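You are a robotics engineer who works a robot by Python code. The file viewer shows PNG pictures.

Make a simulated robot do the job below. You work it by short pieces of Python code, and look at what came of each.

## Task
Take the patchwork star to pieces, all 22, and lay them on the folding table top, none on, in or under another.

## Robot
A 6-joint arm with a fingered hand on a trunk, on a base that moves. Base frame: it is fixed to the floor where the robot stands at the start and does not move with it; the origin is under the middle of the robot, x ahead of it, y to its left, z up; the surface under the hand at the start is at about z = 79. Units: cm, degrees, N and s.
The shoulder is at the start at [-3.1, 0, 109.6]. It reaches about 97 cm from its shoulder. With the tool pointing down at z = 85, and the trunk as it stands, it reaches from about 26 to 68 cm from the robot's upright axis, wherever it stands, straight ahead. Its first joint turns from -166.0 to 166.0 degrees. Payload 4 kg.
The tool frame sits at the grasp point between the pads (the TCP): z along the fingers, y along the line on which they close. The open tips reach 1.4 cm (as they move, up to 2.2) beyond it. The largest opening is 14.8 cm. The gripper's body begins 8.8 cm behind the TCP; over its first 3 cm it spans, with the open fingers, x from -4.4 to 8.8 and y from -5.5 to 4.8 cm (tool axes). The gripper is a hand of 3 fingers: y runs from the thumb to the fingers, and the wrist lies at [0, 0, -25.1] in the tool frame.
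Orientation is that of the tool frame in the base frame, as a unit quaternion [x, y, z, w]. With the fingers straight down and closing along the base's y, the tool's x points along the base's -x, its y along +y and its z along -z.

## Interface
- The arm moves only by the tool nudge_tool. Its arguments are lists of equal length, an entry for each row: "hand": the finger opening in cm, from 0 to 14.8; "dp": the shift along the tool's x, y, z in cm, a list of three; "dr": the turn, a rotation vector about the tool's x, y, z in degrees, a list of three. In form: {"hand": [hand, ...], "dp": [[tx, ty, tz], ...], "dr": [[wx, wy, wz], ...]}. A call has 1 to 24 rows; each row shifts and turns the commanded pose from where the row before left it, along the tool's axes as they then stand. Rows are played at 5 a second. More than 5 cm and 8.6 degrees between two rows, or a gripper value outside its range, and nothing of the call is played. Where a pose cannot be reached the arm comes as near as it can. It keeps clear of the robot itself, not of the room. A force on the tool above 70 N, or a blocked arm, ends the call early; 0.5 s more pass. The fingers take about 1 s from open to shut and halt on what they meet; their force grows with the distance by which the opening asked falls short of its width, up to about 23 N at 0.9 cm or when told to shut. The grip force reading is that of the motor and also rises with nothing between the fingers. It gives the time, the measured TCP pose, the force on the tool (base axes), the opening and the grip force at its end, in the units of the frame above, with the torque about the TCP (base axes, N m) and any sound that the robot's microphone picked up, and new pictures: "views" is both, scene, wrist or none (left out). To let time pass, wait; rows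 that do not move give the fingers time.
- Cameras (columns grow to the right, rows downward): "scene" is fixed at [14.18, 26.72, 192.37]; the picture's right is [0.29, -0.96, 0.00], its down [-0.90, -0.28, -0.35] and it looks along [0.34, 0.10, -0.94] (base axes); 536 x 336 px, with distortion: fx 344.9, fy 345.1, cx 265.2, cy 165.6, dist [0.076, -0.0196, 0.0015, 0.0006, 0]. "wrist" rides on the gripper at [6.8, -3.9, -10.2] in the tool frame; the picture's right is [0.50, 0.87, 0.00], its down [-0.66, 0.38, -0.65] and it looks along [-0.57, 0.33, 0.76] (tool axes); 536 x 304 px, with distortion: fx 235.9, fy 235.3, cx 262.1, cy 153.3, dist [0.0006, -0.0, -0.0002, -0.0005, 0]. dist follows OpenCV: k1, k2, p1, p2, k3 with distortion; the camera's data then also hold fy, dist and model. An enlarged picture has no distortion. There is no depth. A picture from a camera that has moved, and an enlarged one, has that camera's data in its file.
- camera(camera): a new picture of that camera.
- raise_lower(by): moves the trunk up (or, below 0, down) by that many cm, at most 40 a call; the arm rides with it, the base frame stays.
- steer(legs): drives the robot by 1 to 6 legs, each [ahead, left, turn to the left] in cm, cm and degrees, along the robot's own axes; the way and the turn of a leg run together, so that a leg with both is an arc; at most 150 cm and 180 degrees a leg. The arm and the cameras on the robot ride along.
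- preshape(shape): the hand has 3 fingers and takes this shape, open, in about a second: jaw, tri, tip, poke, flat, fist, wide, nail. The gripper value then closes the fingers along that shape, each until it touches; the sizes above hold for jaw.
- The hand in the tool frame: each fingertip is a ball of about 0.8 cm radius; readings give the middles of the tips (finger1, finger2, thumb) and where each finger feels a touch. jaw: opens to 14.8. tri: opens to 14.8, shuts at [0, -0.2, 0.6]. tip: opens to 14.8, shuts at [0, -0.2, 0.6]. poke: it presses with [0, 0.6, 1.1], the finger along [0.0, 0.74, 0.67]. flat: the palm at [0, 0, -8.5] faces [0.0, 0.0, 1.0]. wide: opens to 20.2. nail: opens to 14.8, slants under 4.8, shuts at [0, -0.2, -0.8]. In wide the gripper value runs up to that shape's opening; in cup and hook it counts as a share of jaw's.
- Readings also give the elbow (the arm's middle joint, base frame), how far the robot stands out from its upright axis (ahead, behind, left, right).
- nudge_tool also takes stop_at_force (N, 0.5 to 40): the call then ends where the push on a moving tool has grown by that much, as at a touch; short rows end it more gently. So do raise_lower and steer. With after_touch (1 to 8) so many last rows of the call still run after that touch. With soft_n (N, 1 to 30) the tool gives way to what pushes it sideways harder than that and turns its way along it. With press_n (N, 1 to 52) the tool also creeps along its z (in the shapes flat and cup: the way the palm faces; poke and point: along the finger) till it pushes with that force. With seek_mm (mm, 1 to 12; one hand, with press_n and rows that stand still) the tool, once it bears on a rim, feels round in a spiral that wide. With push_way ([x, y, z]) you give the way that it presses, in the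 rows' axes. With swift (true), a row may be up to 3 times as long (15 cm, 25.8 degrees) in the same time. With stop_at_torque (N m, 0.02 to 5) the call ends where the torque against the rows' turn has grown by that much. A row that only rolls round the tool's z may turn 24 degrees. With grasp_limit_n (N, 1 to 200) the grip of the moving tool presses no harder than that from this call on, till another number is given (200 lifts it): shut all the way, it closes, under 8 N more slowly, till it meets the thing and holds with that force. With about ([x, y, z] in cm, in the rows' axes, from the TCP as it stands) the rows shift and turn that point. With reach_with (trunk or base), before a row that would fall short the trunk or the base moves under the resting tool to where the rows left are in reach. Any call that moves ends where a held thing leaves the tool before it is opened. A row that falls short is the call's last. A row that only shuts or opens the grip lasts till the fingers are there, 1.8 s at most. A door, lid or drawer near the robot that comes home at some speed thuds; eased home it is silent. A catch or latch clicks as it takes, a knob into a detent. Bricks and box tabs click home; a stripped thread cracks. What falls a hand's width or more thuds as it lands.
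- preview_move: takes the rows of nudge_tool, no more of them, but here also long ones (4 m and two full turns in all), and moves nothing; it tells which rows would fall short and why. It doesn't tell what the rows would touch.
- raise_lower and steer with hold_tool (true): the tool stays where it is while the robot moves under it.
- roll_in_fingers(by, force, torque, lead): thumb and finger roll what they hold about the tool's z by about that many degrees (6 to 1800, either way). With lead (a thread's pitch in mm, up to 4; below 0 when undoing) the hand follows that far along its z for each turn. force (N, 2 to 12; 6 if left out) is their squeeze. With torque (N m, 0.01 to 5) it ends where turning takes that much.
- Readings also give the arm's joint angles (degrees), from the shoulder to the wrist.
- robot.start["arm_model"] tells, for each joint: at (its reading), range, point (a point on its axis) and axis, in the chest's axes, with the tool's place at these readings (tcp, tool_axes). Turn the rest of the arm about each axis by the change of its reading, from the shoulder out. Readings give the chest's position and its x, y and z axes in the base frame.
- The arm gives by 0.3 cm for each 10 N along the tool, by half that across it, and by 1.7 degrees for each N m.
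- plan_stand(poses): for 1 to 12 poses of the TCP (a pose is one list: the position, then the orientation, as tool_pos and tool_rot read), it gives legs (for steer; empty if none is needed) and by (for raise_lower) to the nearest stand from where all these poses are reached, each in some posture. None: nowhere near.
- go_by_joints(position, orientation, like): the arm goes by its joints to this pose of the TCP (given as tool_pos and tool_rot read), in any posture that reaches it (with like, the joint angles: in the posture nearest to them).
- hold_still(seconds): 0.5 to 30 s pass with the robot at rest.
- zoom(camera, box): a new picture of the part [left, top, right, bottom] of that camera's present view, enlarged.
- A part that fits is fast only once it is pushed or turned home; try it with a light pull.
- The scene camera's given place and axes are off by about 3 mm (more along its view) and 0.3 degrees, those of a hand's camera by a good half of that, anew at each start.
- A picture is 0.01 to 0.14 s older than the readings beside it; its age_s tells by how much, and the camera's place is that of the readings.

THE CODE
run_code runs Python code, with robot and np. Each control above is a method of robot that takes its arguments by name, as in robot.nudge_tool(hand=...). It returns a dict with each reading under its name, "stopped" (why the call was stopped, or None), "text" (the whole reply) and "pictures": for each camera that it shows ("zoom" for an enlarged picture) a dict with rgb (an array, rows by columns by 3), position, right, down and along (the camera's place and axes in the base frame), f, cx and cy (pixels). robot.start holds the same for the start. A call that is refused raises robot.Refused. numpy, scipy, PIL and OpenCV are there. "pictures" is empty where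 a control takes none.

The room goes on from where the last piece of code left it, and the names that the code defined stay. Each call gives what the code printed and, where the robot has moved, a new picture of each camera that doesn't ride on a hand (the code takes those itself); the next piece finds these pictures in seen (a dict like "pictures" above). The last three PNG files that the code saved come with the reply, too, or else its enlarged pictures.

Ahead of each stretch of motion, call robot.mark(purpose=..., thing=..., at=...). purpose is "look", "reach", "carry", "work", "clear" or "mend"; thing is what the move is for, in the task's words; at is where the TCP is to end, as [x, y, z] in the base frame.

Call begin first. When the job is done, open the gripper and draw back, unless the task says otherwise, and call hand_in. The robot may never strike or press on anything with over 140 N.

Request:
begin()

```text
The code runs in /workdir/runs/start0.
t: 0.0
tool_pos: [40.4, -5.75, 111.35]
tool_rot: [0.0, 1.0, 0.0, 0.0]
ft_force: [-0.4, 0.0, 1.0]
wrist_torque: [-0.01, 0.01, 0.0]
grip_width: 14.81
grasp_force: 0.0
shape: jaw
fingertips: [[7.14, 4.03, 0.5], [-7.08, 4.15, 0.61], [0.02, -8.26, 0.57]]
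joint angles: [8.5, 1.3, 0.0, 101.6, 1.4, 68.2, -98.9]
elbow: [7.18, -0.67, 145.74]
trunk travel left (down, up): [-24.8, 6.9]
robot x, y, heading: [-0.02, 0.11, 0.1]
stands out: [48.6, 29.4, 39.7, 26.0]
chest position: [-6.1, 0.01, 110.04]
chest axes: [[0.9878, 0.0, -0.1558], [0.0, 1.0, 0.0], [0.1558, 0.0, 0.9878]]
at 0 s; pictures: scene
```

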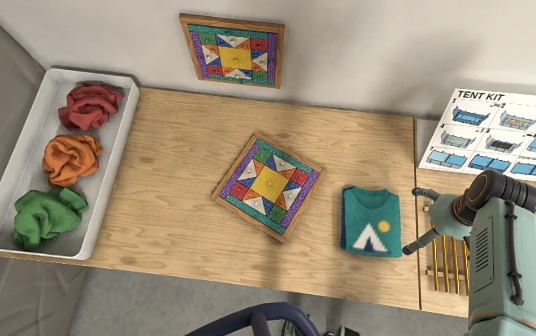

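```python
print(robot.start.keys())
print(robot.start['text'])
print(robot.start['arm_model'])
r=robot.zoom(camera='scene',box=[200,120,340,250])
z=r['pictures']['zoom']
print({k:(v if k!='rgb' else v.shape) for k,v in z.items()})
r=robot.zoom(camera='scene',box=[165,5,300,100])
r=robot.camera(camera='wrist')
print(r['text'])
from PIL import Image
Image.fromarray(r['pictures']['wrist']['rgb']).save('w.png')
```

```text
dict_keys(['stopped', 'text', 't', 'tool_pos', 'tool_rot', 'ft_force', 'wrist_torque', 'grip_width', 'grasp_force', 'shape', 'fingertips', 'joint angles', 'elbow', 'trunk travel left (down, up)', 'robot x, y, heading', 'stands out', 'chest position', 'chest axes', 'pictures', 'arm_model'])
t: 0.0
tool_pos: [40.4, -5.75, 111.35]
tool_rot: [0.0, 1.0, 0.0, 0.0]
ft_force: [-0.4, 0.0, 1.0]
wrist_torque: [-0.01, 0.01, 0.0]
grip_width: 14.81
grasp_force: 0.0
shape: jaw
fingertips: [[7.14, 4.03, 0.5], [-7.08, 4.15, 0.61], [0.02, -8.26, 0.57]]
joint angles: [8.5, 1.3, 0.0, 101.6, 1.4, 68.2, -98.9]
elbow: [7.18, -0.67, 145.74]
trunk travel left (down, up): [-24.8, 6.9]
robot x, y, heading: [-0.02, 0.11, 0.1]
stands out: [48.6, 29.4, 39.7, 26.0]
chest position: [-6.1, 0.01, 110.04]
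chest axes: [[0.9878, 0.0, -0.1558], [0.0, 1.0, 0.0], [0.1558, 0.0, 0.9878]]
{'at': [8.52, 1.32, 0.0, 101.6, 1.43, 68.2, -98.95], 'range': [[-164.0, 164.0], [-84.0, 118.0], [0.0, 0.0], [2.0, 147.0], [-164.0, 164.0], [-115.0, 115.0], [-172.0, 172.0]], 'point': [[3.0, 0.0, -16.75], [3.0, 0.0, 0.0], [3.26, -0.04, 11.23], [7.61, -0.69, 37.34], [19.11, -2.41, 38.58], [41.77, -5.81, 33.32], [42.86, -5.81, 26.41]], 'axis': [[0.0, 0.0, -1.0], [0.1482, 0.989, 0.0], [0.0, 0.0, 0.0], [0.1482, 0.989, 0.0], [0.9639, -0.1444, -0.2236], [0.1536, 0.9878, 0.0243], [0.1562, 0.0, -0.9877]], 'slides': [False, False, False, False, False, False, False], 'tcp': [45.68, -5.81, 8.56], 'tool_axes': [[-0.9877, 0.0, -0.1562], [0.0, 1.0, 0.0], [0.1562, 0.0, -0.9877]]}
{'position': array([ 14.18,  26.72, 192.37]), 'right': array([ 0.2938, -0.9559,  0.    ]), 'down': array([-0.895 , -0.2751, -0.351 ]), 'along': array([ 0.3356,  0.1031, -0.9364]), 'f': 884.2, 'cx': 255.8, 'cy': 116.6, 'age_s': 0.016, 'rgb': (332, 536, 3)}
taken
at 0 s; pictures: w.png
```

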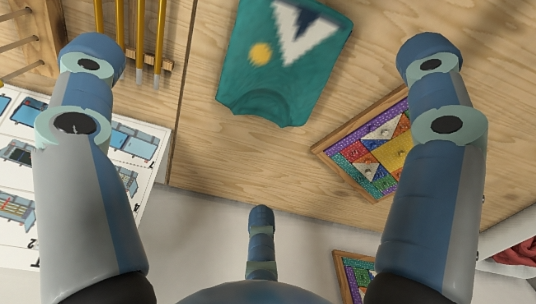

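```python
import cv2
def save(p,name,s=1):
    im=p['rgb']
    if s!=1: im=cv2.resize(im,None,fx=s,fy=s,interpolation=cv2.INTER_CUBIC)
    Image.fromarray(im).save(name)
z1=robot.zoom(camera='scene',box=[205,125,335,248])['pictures']['zoom']
save(z1,'a.png',2)
z2=robot.zoom(camera='scene',box=[170,5,300,95])['pictures']['zoom']
save(z2,'b.png',2)
z3=robot.zoom(camera='scene',box=[230,150,310,215])['pictures']['zoom']
save(z3,'c.png',2)
for z in (z1,z2,z3):print({k:(v if k!='rgb' else v.shape) for k,v in z.items()})
```

```text
{'position': array([ 14.18,  26.72, 192.37]), 'right': array([ 0.2938, -0.9559,  0.    ]), 'down': array([-0.895 , -0.2751, -0.351 ]), 'along': array([ 0.3356,  0.1031, -0.9364]), 'f': 934.3, 'cx': 255.0, 'cy': 109.8, 'age_s': 0.016, 'rgb': (332, 536, 3)}
{'position': array([ 14.18,  26.72, 192.37]), 'right': array([ 0.2938, -0.9559,  0.    ]), 'down': array([-0.895 , -0.2751, -0.351 ]), 'along': array([ 0.3356,  0.1031, -0.9364]), 'f': 1296.5, 'cx': 380.3, 'cy': 595.2, 'age_s': 0.016, 'rgb': (332, 536, 3)}
{'position': array([ 14.18,  26.72, 192.37]), 'right': array([ 0.2938, -0.9559,  0.    ]), 'down': array([-0.895 , -0.2751, -0.351 ]), 'along': array([ 0.3356,  0.1031, -0.9364]), 'f': 1764.1, 'cx': 243.6, 'cy': 79.6, 'age_s': 0.016, 'rgb': (332, 536, 3)}
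at 0 s; pictures: a.png, b.png, c.png
```

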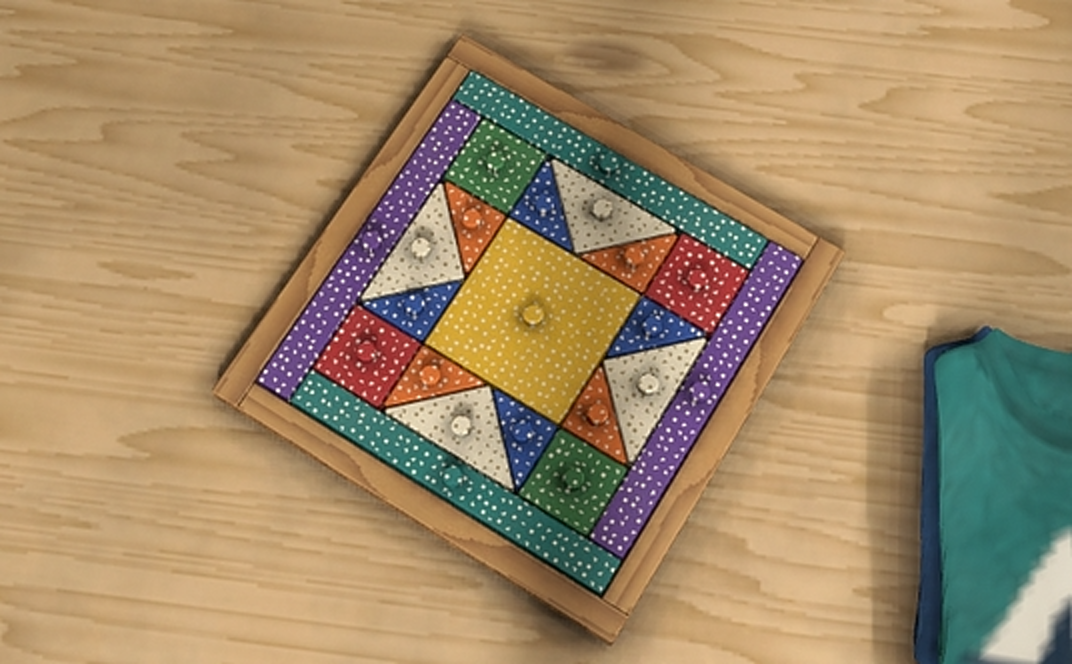

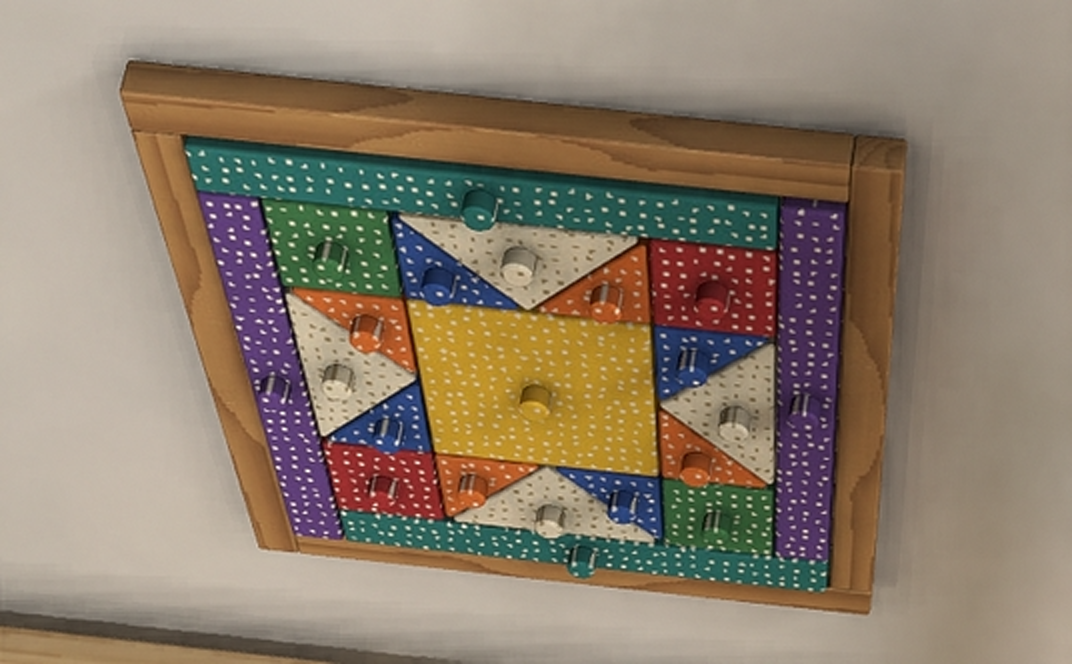

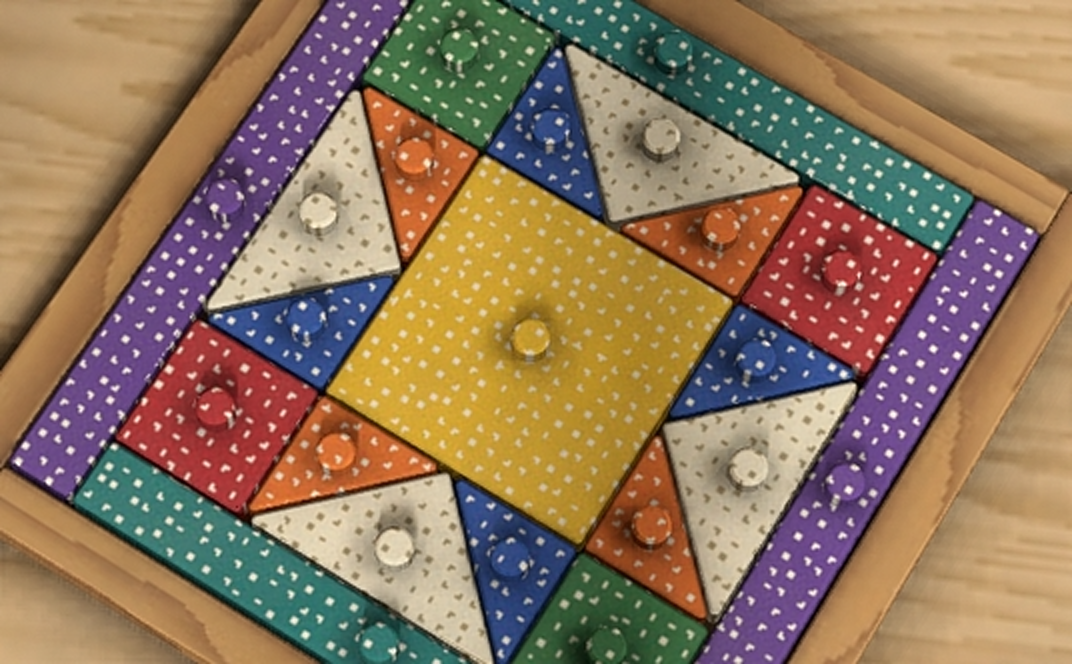

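```python
sc=robot.camera(camera='scene')['pictures']['scene']
print({k:(v if k!='rgb' else v.shape) for k,v in sc.items()})
def proj(p,P):
    P=np.asarray(P,float); d=P-p['position']
    zc=d@p['along']; x=d@p['right']/zc; y=d@p['down']/zc
    if 'dist' in p and p['dist'] is not None:
        k1,k2,p1,p2,k3=p['dist']; r2=x*x+y*y; f=1+k1*r2+k2*r2**2+k3*r2**3
        x,y=x*f+2*p1*x*y+p2*(r2+2*x*x), y*f+p1*(r2+2*y*y)+2*p2*x*y
    return np.stack([p['f']*x+p['cx'],p.get('fy',p['f'])*y+p['cy']],-1)
def ray(p,u,v):
    x=(u-p['cx'])/p['f']; y=(v-p['cy'])/p.get('fy',p['f'])
    if 'dist' in p and p['dist'] is not None:
        K=np.array([[p['f'],0,p['cx']],[0,p.get('fy',p['f']),p['cy']],[0,0,1]])
        x,y=cv2.undistortPoints(np.array([[[u,v]]],float),K,np.array(p['dist'],float))[0,0]
    d=p['along']+x*p['right']+y*p['down']
    return d/np.linalg.norm(d)
def back(p,u,v,z):
    d=ray(p,u,v); return p['position']+d*(z-p['position'][2])/d[2]
def ortho(p,x0,x1,y0,y1,z,s,grid=5):
    # image: up = +x, left = +y
    xs=x1-(np.arange(int((x1-x0)*s))+.5)/s; ys=y1-(np.arange(int((y1-y0)*s))+.5)/s
    X,Y=np.meshgrid(xs,ys,indexing='ij')
    uv=proj(p,np.stack([X,Y,np.full_like(X,z)],-1)).astype(np.float32)
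    im=cv2.remap(p['rgb'],uv[...,0],uv[...,1],cv2.INTER_CUBIC)
    if grid:
        im=im.copy()
        for x in np.arange(np.ceil(x0/grid)*grid,x1,grid):
            r=int((x1-x)*s); ov=im.copy(); cv2.line(ov,(0,r),(im.shape[1],r),(0,0,0),1); im=cv2.addWeighted(ov,.3,im,.7,0); cv2.putText(im,'%g'%x,(2,r-2),0,.4,(255,0,0),1)
        for y in np.arange(np.ceil(y0/grid)*grid,y1,grid):
            c=int((y1-y)*s); ov=im.copy(); cv2.line(ov,(c,0),(c,im.shape[0]),(0,0,0),1); im=cv2.addWeighted(ov,.3,im,.7,0); cv2.putText(im,'%g'%y,(c+2,12),0,.4,(255,0,0),1)
    return im
Image.fromarray(ortho(sc,0,100,-50,120,79,7,10)).save('o.png')
```

```text
{'position': array([ 14.18,  26.72, 192.37]), 'right': array([ 0.2938, -0.9559,  0.    ]), 'down': array([-0.895 , -0.2751, -0.351 ]), 'along': array([ 0.3356,  0.1031, -0.9364]), 'f': 344.9, 'cx': 265.2, 'cy': 165.6, 'fy': 345.1, 'dist': array([ 0.076 , -0.0196,  0.0015,  0.0006,  0.    ]), 'model': 'radial', 'age_s': 0.016, 'rgb': (336, 536, 3)}
at 0 s; pictures: o.png
```

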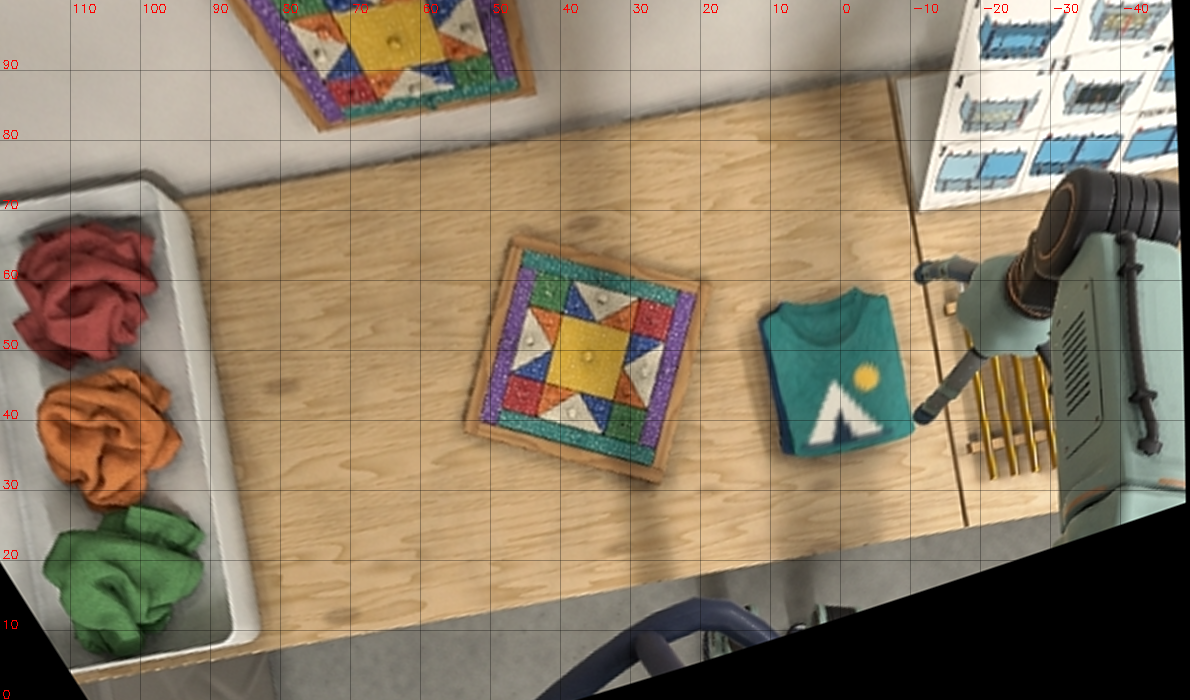

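```python
za=robot.zoom(camera='scene',box=[150,230,536,336])['pictures']['zoom']; save(za,'a.png',2)
zb=robot.zoom(camera='scene',box=[330,100,536,336])['pictures']['zoom']; save(zb,'b.png',2)
w0=robot.camera(camera='wrist')['pictures']['wrist']
print({k:(v if k!='rgb' else v.shape) for k,v in w0.items()})
zc=robot.zoom(camera='wrist',box=[290,70,450,220])['pictures']['zoom']; save(zc,'c.png',2)
print({k:(v if k!='rgb' else v.shape) for k,v in zc.items()})
```

```text
{'position': array([ 33.6 ,  -9.75, 121.48]), 'right': array([-5.007e-01,  8.656e-01,  2.000e-04]), 'down': array([0.6555, 0.3791, 0.6532]), 'along': array([ 0.5653,  0.3272, -0.7572]), 'f': 235.9, 'cx': 262.1, 'cy': 153.3, 'fy': 235.3, 'dist': array([ 0.0006, -0.    , -0.0002, -0.0005,  0.    ]), 'model': 'radial', 'age_s': 0.04, 'rgb': (304, 536, 3)}
{'position': array([ 33.6 ,  -9.75, 121.48]), 'right': array([-5.007e-01,  8.656e-01,  2.000e-04]), 'down': array([0.6555, 0.3791, 0.6532]), 'along': array([ 0.5653,  0.3272, -0.7572]), 'f': 480.2, 'cx': 48.1, 'cy': 170.0, 'age_s': 0.04, 'rgb': (306, 536, 3)}
at 0 s; pictures: a.png, b.png, c.png
```

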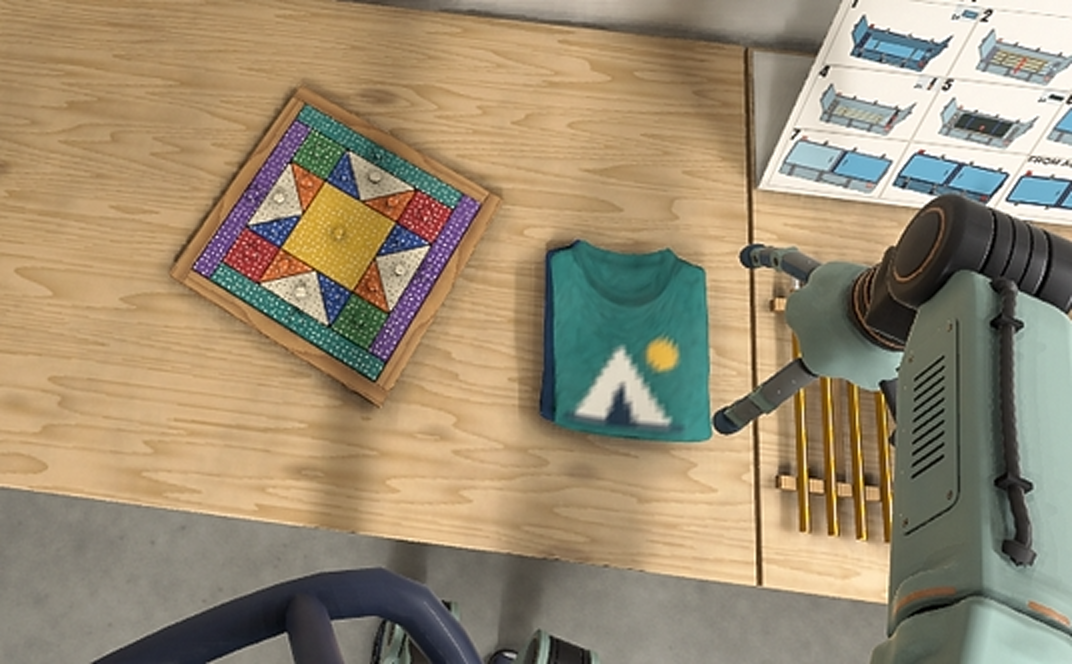

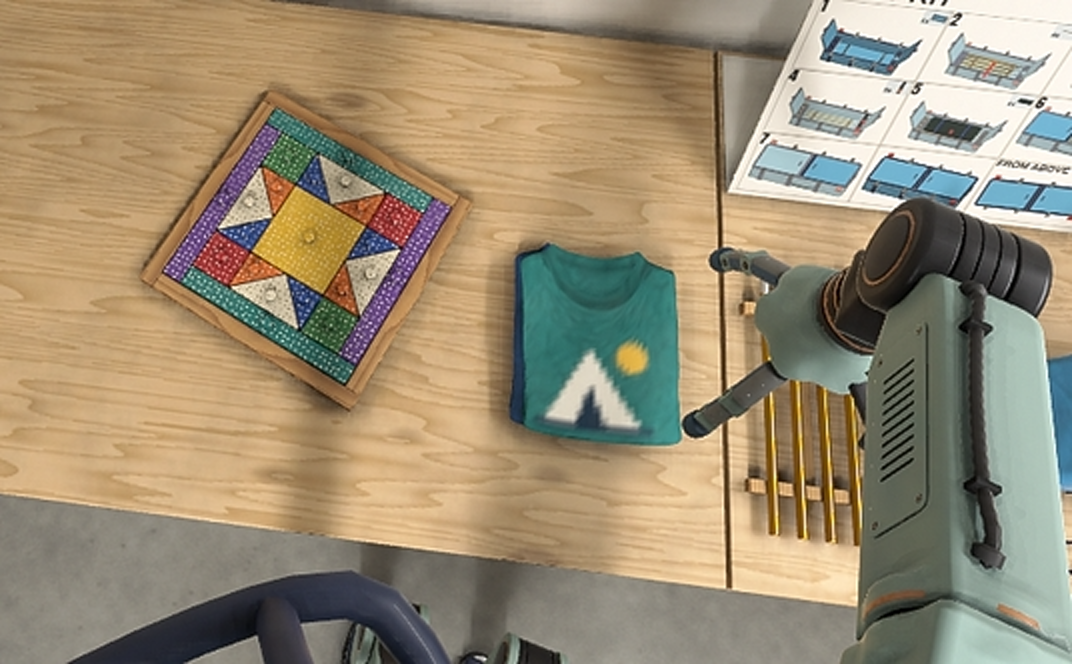

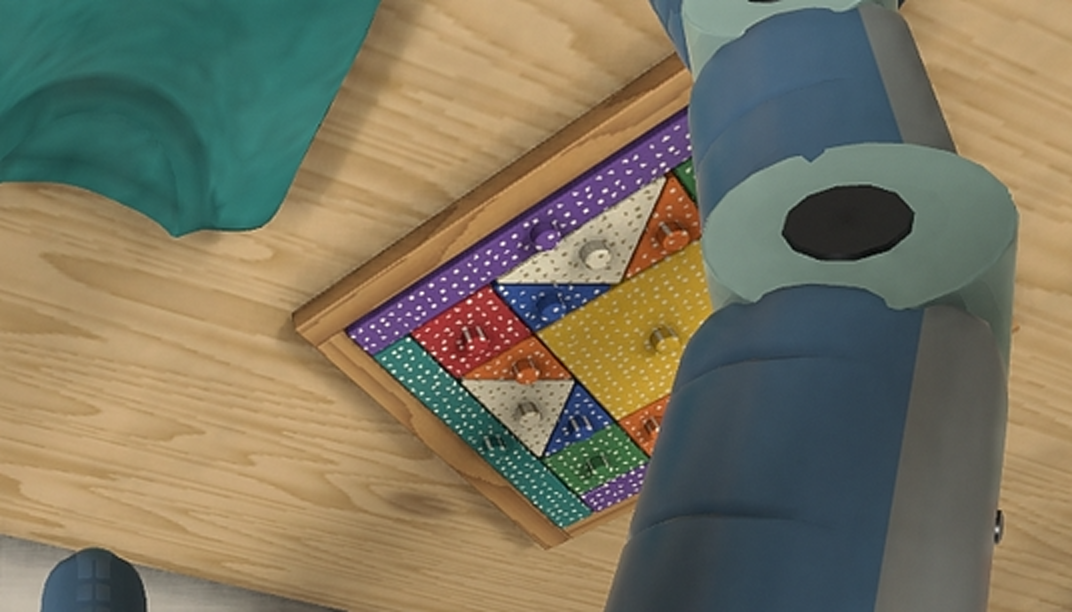

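```python
def tri(obs):
    A=np.zeros((3,3));b=np.zeros(3)
    rs=[]
    for p,u,v in obs:
        d=ray(p,u,v);M=np.eye(3)-np.outer(d,d);A+=M;b+=M@p['position'];rs.append((M,p['position']))
    X=np.linalg.solve(A,b)
    return X,[round(float(np.linalg.norm(M@(X-o))),2) for M,o in rs]
h=lambda u,v:((u+.5)/2-.5,(v+.5)/2-.5)
for n,a,b in [('yk',(z3,530,337),(zc,665,343)),('wk right',(z3,749,467),(zc,597,257)),('ok',(z3,720,227),(zc,527,373)),('ycorner',(z3,735,298),(zc,535,333)),('tray corner',(z1,843,250),(zc,296,327)),('traycorner2',(z1,461,35),(zc,546,547)),('knot',(z1,598,57),(zc,412,503)),('teal corner',(z1,472,71),(zc,562,527))]:
    print(n,tri([(a[0],*h(*a[1:])),(b[0],*h(*b[1:]))]))
```

```text
yk (array([48.46638871, 35.84525416, 80.5426504 ]), [0.18, 0.18])
wk right (array([46.24015307, 27.68709114, 80.6454181 ]), [0.21, 0.21])
ok (array([54.06444182, 30.885277  , 80.48261136]), [0.19, 0.19])
ycorner (array([52.03144419, 29.74289121, 79.67653754]), [0.22, 0.22])
tray corner (array([58.99693208, 18.1678423 , 78.82083443]), [0.2, 0.2])
traycorner2 (array([66.32973726, 46.324348  , 79.01995363]), [0.19, 0.19])
knot (array([69.01984868, 37.215141  , 76.50881419]), [0.15, 0.15])
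teal corner (array([63.69799916, 44.71099661, 79.67268051]), [0.21, 0.21])
at 0 s; pictures: none, as the robot has not moved
```

```python
za=robot.zoom(camera='scene',box=[250,280,370,336])['pictures']['zoom']; save(za,'a.png',2)
zb=robot.zoom(camera='scene',box=[0,200,270,336])['pictures']['zoom']; save(zb,'b.png',2)
save(sc,'c.png',2)
q=[0,1,0,0]
print(robot.plan_stand(poses=[[60,35,81]+q,[38,36,81]+q,[50,24,81]+q,[50,46,81]+q,[60,75,79]+q,[25,70,79]+q,[30,55,79]+q]))
for u,v,zz in [(295,325,10),(345,330,10),(260,305,110),(185,335,110),(310,330,110),(85,270,0),(75,335,0)]:
    print(u,v,back(sc,u,v,zz))
```

```text
{'stopped': None, 'text': 'legs: [[15.0, 37.5, 0.0]]\nby: -20.0', 'legs': [[15.0, 37.5, 0.0]], 'by': -20.0, 'pictures': {}}
295 325 [ 6.56343877  9.5951459  10.        ]
345 330 [ 11.65730618 -13.35262899  10.        ]
260 305 [ 12.2240843  27.3140703 110.       ]
185 335 [  2.16032659  40.79450305 110.        ]
310 330 [ 10.78565204  15.69477234 110.        ]
85 270 [ -0.28563785 121.02206286   0.        ]
75 335 [-28.59291582 110.92021688   0.        ]
at 0 s; pictures: scene, a.png, b.png, c.png
```

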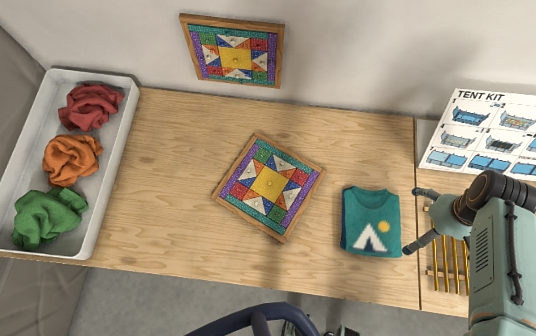

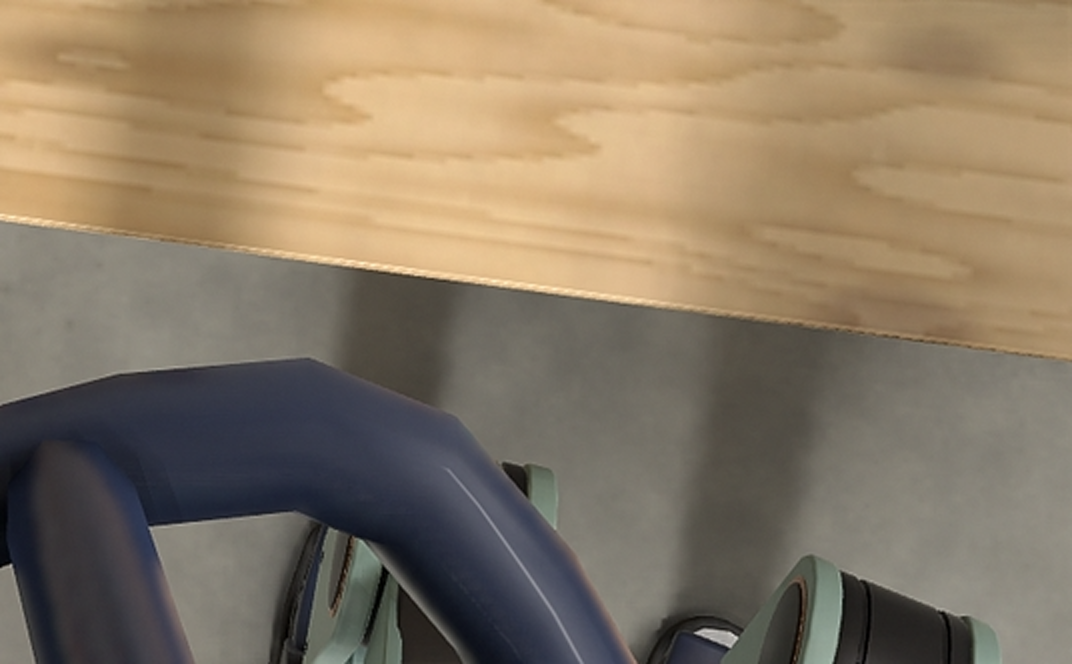

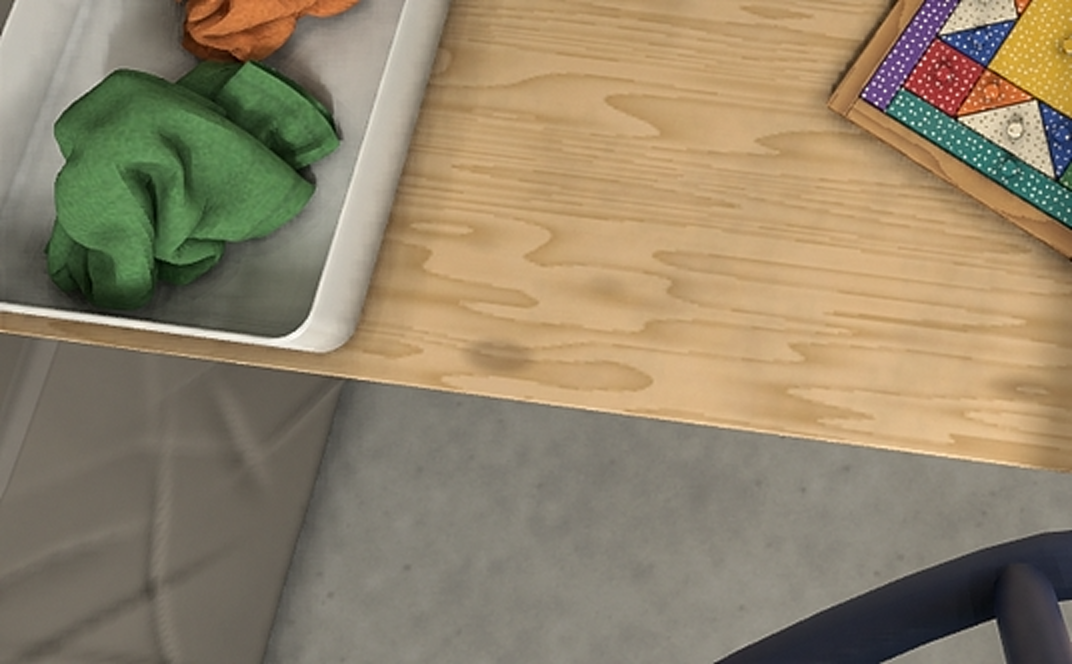

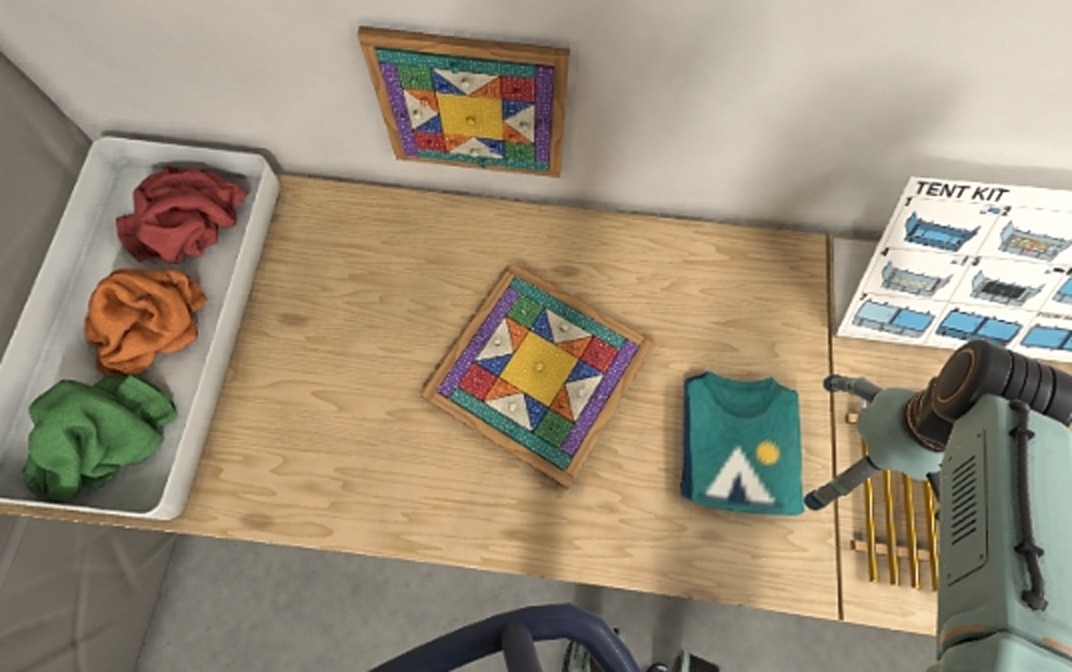

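```python
Z0=[]
for box in [[205,128,295,184],[245,128,335,184],[205,160,295,216],[245,160,335,216],[225,190,315,246]]:
    Z0.append(robot.zoom(camera='scene',box=box)['pictures']['zoom'])
def mosaic(ps,x0,x1,y0,y1,z,s):
    xs=x1-(np.arange(int((x1-x0)*s))+.5)/s; ys=y1-(np.arange(int((y1-y0)*s))+.5)/s
    X,Y=np.meshgrid(xs,ys,indexing='ij'); acc=np.zeros(X.shape+(3,)); W=np.zeros(X.shape)
    for p in ps:
        uv=proj(p,np.stack([X,Y,np.full_like(X,z)],-1)).astype(np.float32)
        H_,W_=p['rgb'].shape[:2]
        w=np.clip(np.minimum(np.minimum(uv[...,0],W_-1-uv[...,0]),np.minimum(uv[...,1],H_-1-uv[...,1])),0,20)
        acc+=w[...,None]*cv2.remap(p['rgb'],uv[...,0],uv[...,1],cv2.INTER_CUBIC); W+=w
    return (acc/np.maximum(W,1e-6)[...,None]).astype(np.uint8)
M0=mosaic(Z0,30,68,17,55,80.55,28)
Image.fromarray(M0).save('a.png')
zw=robot.zoom(camera='scene',box=[215,40,260,80])['pictures']['zoom']; save(zw,'b.png',2)
zw2=robot.zoom(camera='wrist',box=[340,115,400,185])['pictures']['zoom']; save(zw2,'c.png',2)
```

```text
at 0 s; pictures: a.png, b.png, c.png
```

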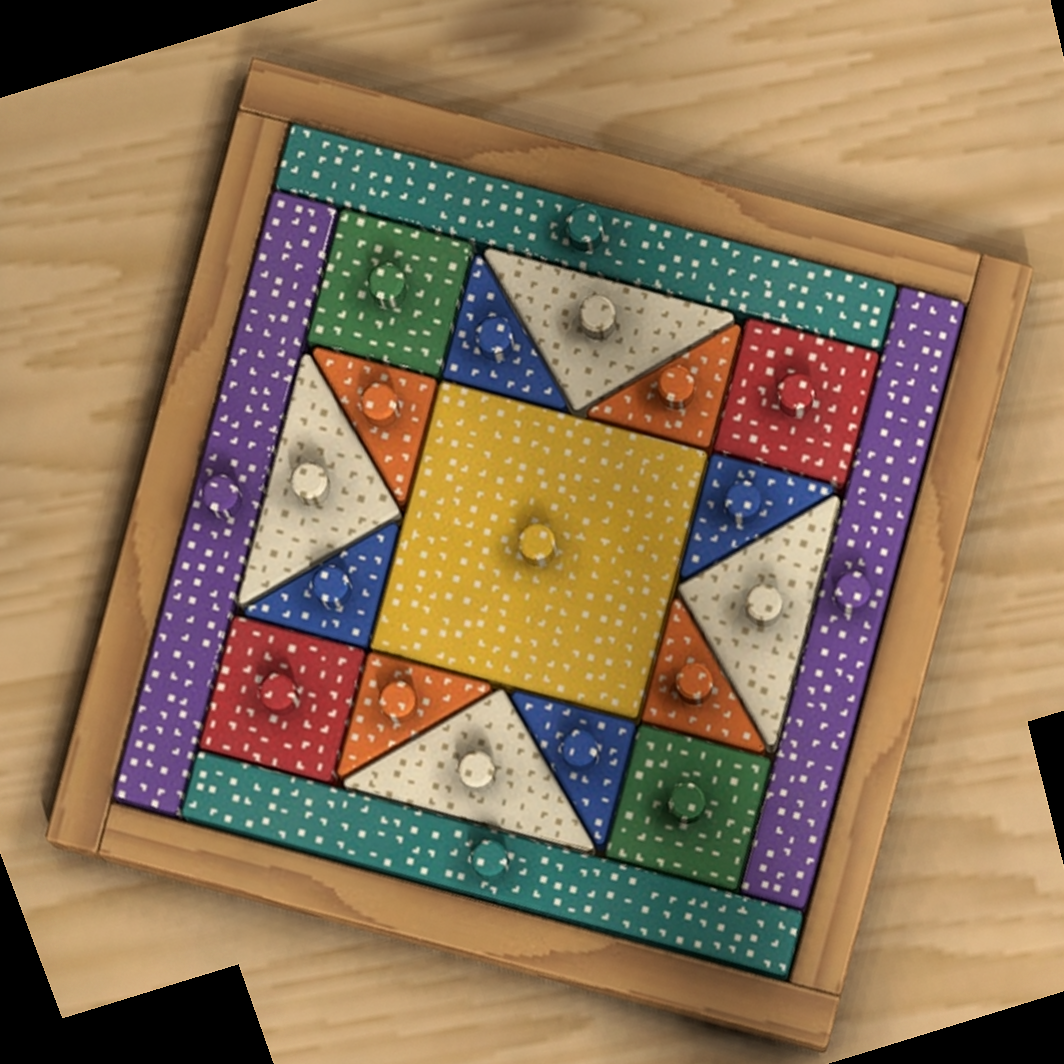

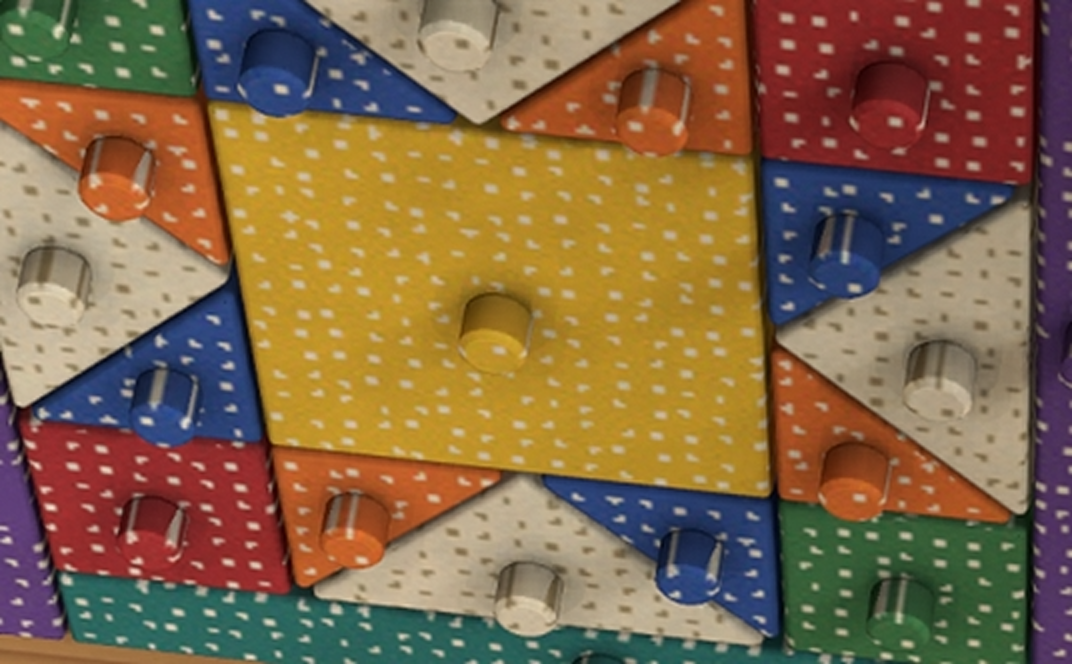

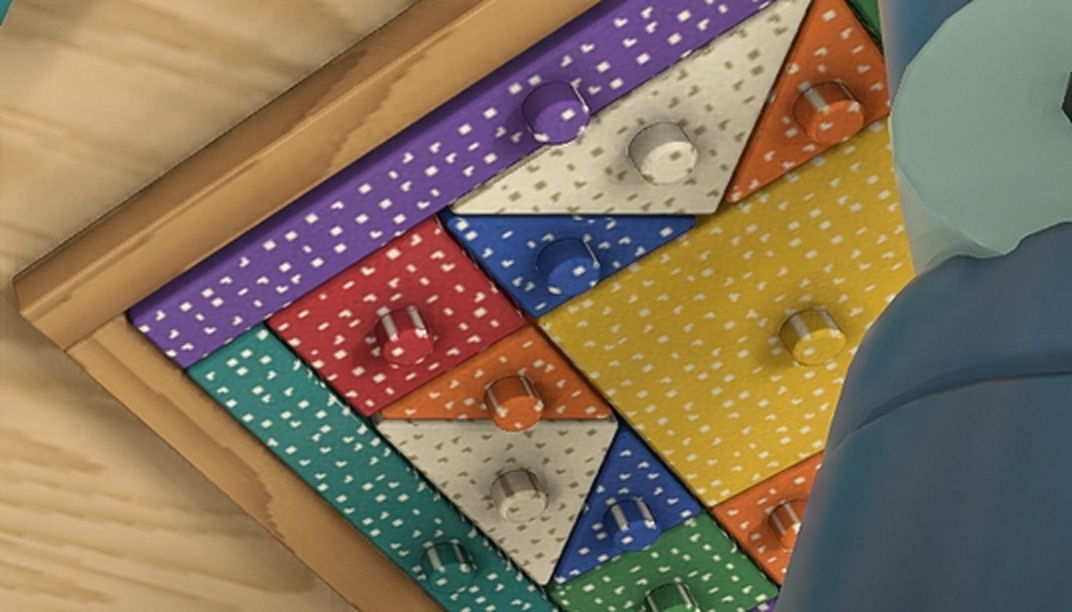

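```python
kp=dict(tealT=(583,223),greenTL=(387,284),whiteT=(597,314),blueT=(494,335),orangeT=(676,383),redTR=(796,394),orangeL=(379,402),whiteL=(310,481),purpleL=(221,494),blueR=(742,498),yellow=(537,542),blueL=(331,583),purpleR=(853,590),whiteR=(764,603),orangeR=(694,681),redBL=(278,691),orangeB=(397,699),blueB=(580,747),whiteB=(477,769),greenBR=(686,800),tealB=(490,858))
K0={n:np.array([68-(r+.5)/28,55-(c+.5)/28]) for n,(c,r) in kp.items()}
sc0=sc
robot.mark(purpose='reach',thing='patchwork star',at=[37.4,36.3,111.35])
r=robot.steer(legs=[[-3,42,0]])
print(r['text'])
print({k:(v if k!='rgb' else v.shape) for k,v in r['pictures']['scene'].items()})
w1=robot.camera(camera='wrist')['pictures']['wrist']; save(w1,'w.png',2)
```

```text
t: 4.1
tool_pos: [37.49, 36.64, 111.31]
tool_rot: [0.002, 1.0, -0.001, 0.0]
ft_force: [0.9, -0.5, -0.5]
wrist_torque: [-0.02, -0.01, 0.03]
grip_width: 14.81
grasp_force: 0.1
shape: jaw
fingertips: [[7.14, 4.03, 0.5], [-7.08, 4.15, 0.61], [0.02, -8.26, 0.57]]
joint angles: [8.5, 1.3, 0.0, 101.6, 1.4, 68.2, -98.9]
elbow: [4.41, 41.83, 145.61]
trunk travel left (down, up): [-24.8, 6.9]
robot x, y, heading: [-2.57, 42.64, -0.1]
stands out: [48.6, 29.4, 39.8, 26.0]
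chest position: [-9.01, 42.48, 110.06]
chest axes: [[0.9878, -0.0031, -0.1556], [0.003, 1.0, -0.0006], [0.1556, 0.0001, 0.9878]]
{'position': array([ 14.18,  26.72, 192.37]), 'right': array([ 0.2938, -0.9559,  0.    ]), 'down': array([-0.895 , -0.2751, -0.351 ]), 'along': array([ 0.3356,  0.1031, -0.9364]), 'f': 344.9, 'cx': 265.2, 'cy': 165.6, 'fy': 345.1, 'dist': array([ 0.076 , -0.0196,  0.0015,  0.0006,  0.    ]), 'model': 'radial', 'age_s': 0.032, 'rgb': (336, 536, 3)}
at 4 s; pictures: scene, w.png
```

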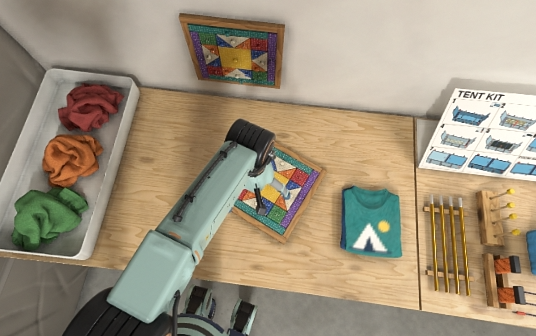

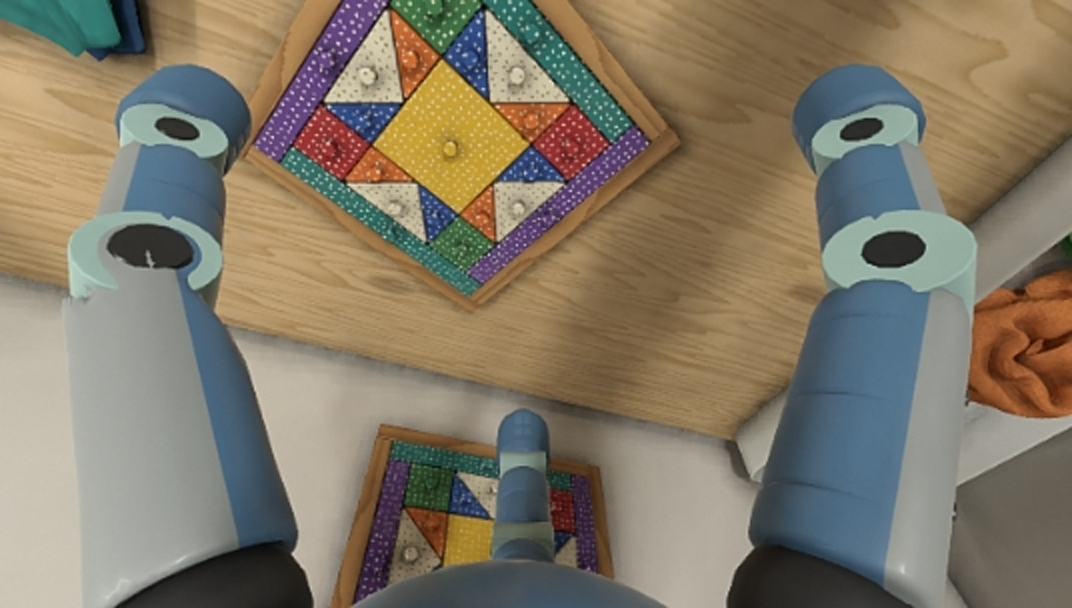

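```python
W1=[robot.zoom(camera='wrist',box=b)['pictures']['zoom'] for b in [[115,0,345,160],[170,20,280,82],[170,70,280,132],[120,30,230,92],[220,20,330,82]]]
wt=robot.zoom(camera='wrist',box=[250,0,450,200])['pictures']['zoom']
def gray(im): 
    g=cv2.cvtColor(im,cv2.COLOR_RGB2GRAY).astype(np.float32); return g-cv2.GaussianBlur(g,(0,0),12)
def shift(a,b):
    A=gray(a);B=gray(b); m=int(min(A.shape)*.2)
    res=cv2.matchTemplate(A,B[m:-m,m:-m],cv2.TM_CCOEFF_NORMED); _,mx,_,loc=cv2.minMaxLoc(res)
    return (loc[1]-m,loc[0]-m),mx
for z in [79,79.4,79.8,80.2]:
    a=mosaic(Z0,44,58,26,40,z,30); b=mosaic(W1[1:],44,58,26,40,z,30); c=mosaic([zw2],44,58,26,40,z,30)
    print(z,'scene-w1',shift(a,b),'w1-w0',shift(b,c),'scene-w0',shift(a,c))
Image.fromarray(mosaic(W1[1:]+[W1[0]],30,68,17,55,80.55,28)).save('a.png')
save(W1[1],'b.png',2)
save(W1[0],'c.png',2)
```

```text
79 scene-w1 ((3, -23), 0.7920648455619812) w1-w0 ((-11, 48), 0.6957628726959229) scene-w0 ((-8, 24), 0.6785402894020081)
79.4 scene-w1 ((1, -22), 0.8445212244987488) w1-w0 ((-10, 35), 0.6953014135360718) scene-w0 ((-9, 13), 0.7207804918289185)
79.8 scene-w1 ((-1, -21), 0.8901140689849854) w1-w0 ((-9, 23), 0.6927745938301086) scene-w0 ((-10, 2), 0.7440055012702942)
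80.2 scene-w1 ((-3, -20), 0.9157261848449707) w1-w0 ((-8, 10), 0.693822979927063) scene-w0 ((-12, -10), 0.7475647330284119)
at 4 s; pictures: a.png, b.png, c.png
```

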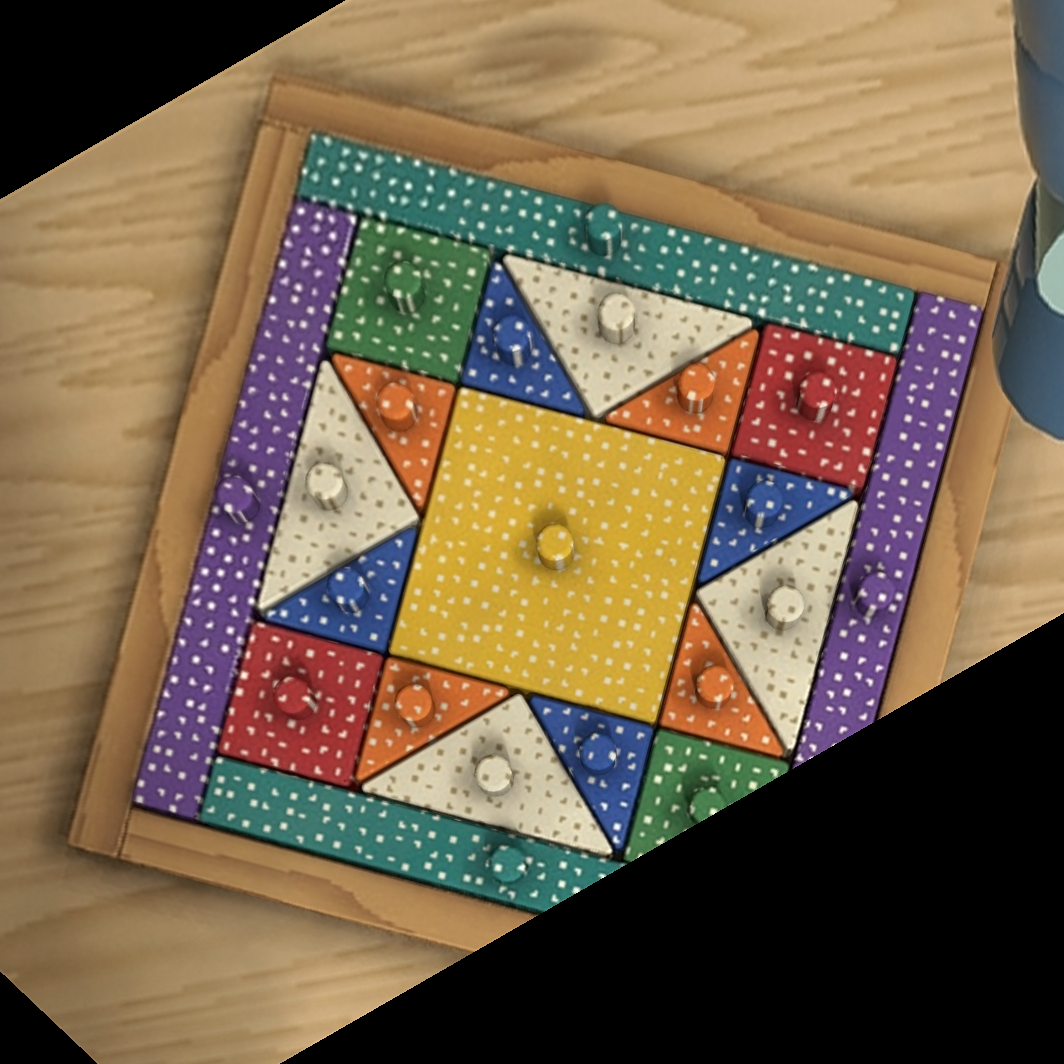

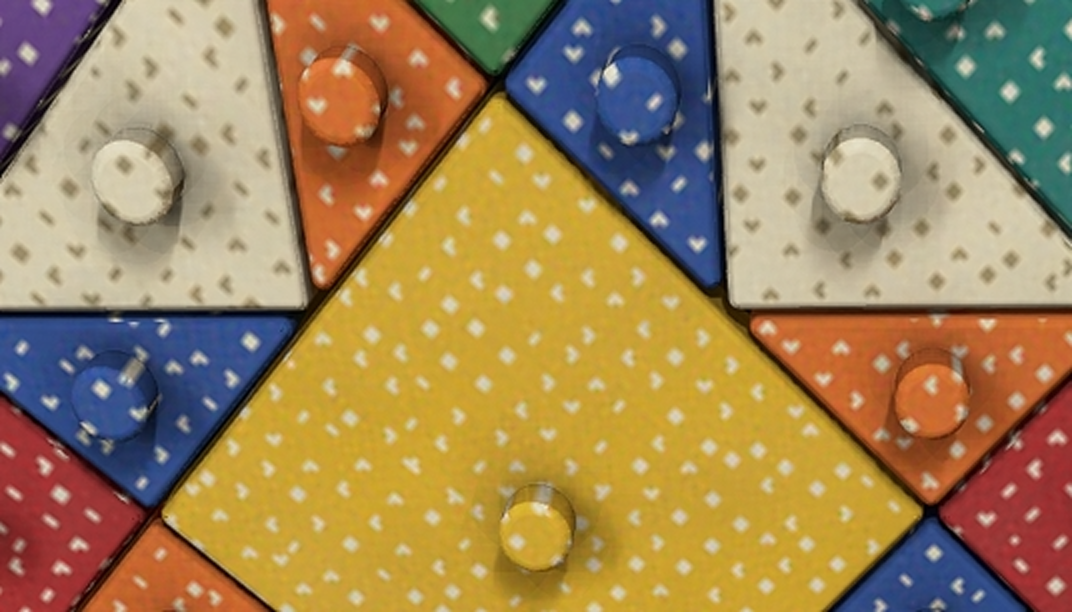

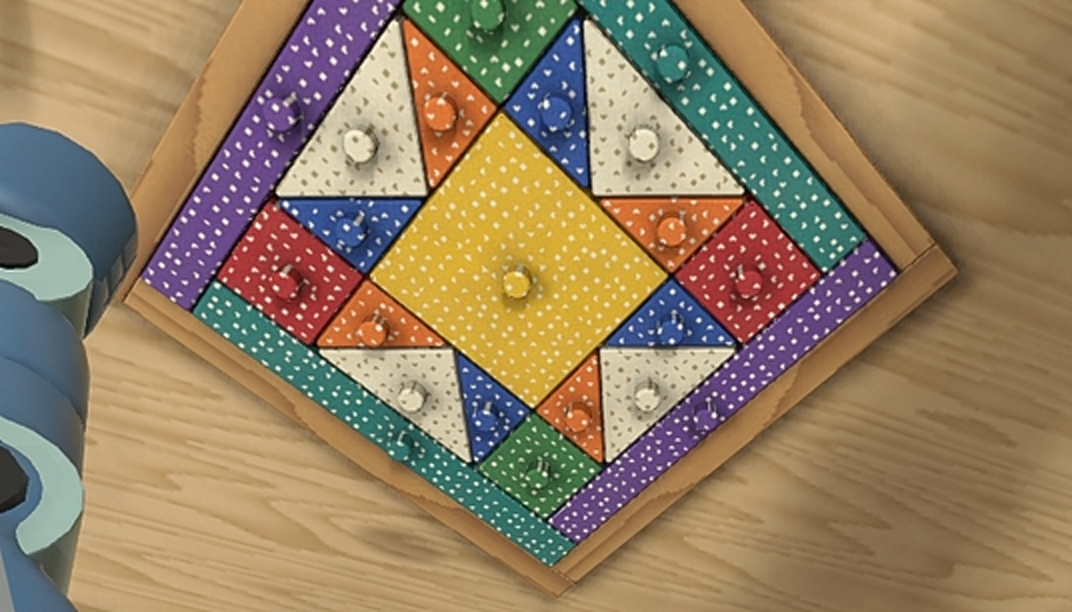

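```python
za=robot.zoom(camera='scene',box=[70,55,170,130])['pictures']['zoom']; save(za,'a.png',2)
zb=robot.zoom(camera='wrist',box=[330,160,450,260])['pictures']['zoom']; save(zb,'b.png',2)
ws=robot.zoom(camera='scene',box=[215,100,305,156])['pictures']['zoom']
wk=robot.zoom(camera='wrist',box=[140,125,230,175])['pictures']['zoom']
for z in [76,76.5,77,77.5,78]:
    a=mosaic([ws],66,76,30,42,z,30); b=mosaic([wk],66,76,30,42,z,30); c=mosaic([zc],66,76,30,42,z,30)
    print(z,'scene-w1',shift(a,b),'w1-w0',shift(b,c),'scene-w0',shift(a,c))
Image.fromarray(np.hstack([a,b,c])).save('c.png')
```

```text
76 scene-w1 ((25, -19), 0.7271616458892822) w1-w0 ((-17, 60), 0.8404025435447693) scene-w0 ((7, 45), 0.9268236756324768)
76.5 scene-w1 ((19, -19), 0.7592982649803162) w1-w0 ((-18, 55), 0.9483901858329773) scene-w0 ((2, 32), 0.9434420466423035)
77 scene-w1 ((13, -19), 0.7957055568695068) w1-w0 ((-17, 40), 0.9499025940895081) scene-w0 ((-3, 18), 0.941979706287384)
77.5 scene-w1 ((7, -19), 0.82698655128479) w1-w0 ((-16, 25), 0.9457086324691772) scene-w0 ((-8, 3), 0.9236025214195251)
78 scene-w1 ((1, -20), 0.862743079662323) w1-w0 ((-14, 8), 0.9372875690460205) scene-w0 ((-14, -10), 0.9173395037651062)
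at 4 s; pictures: a.png, b.png, c.png
```

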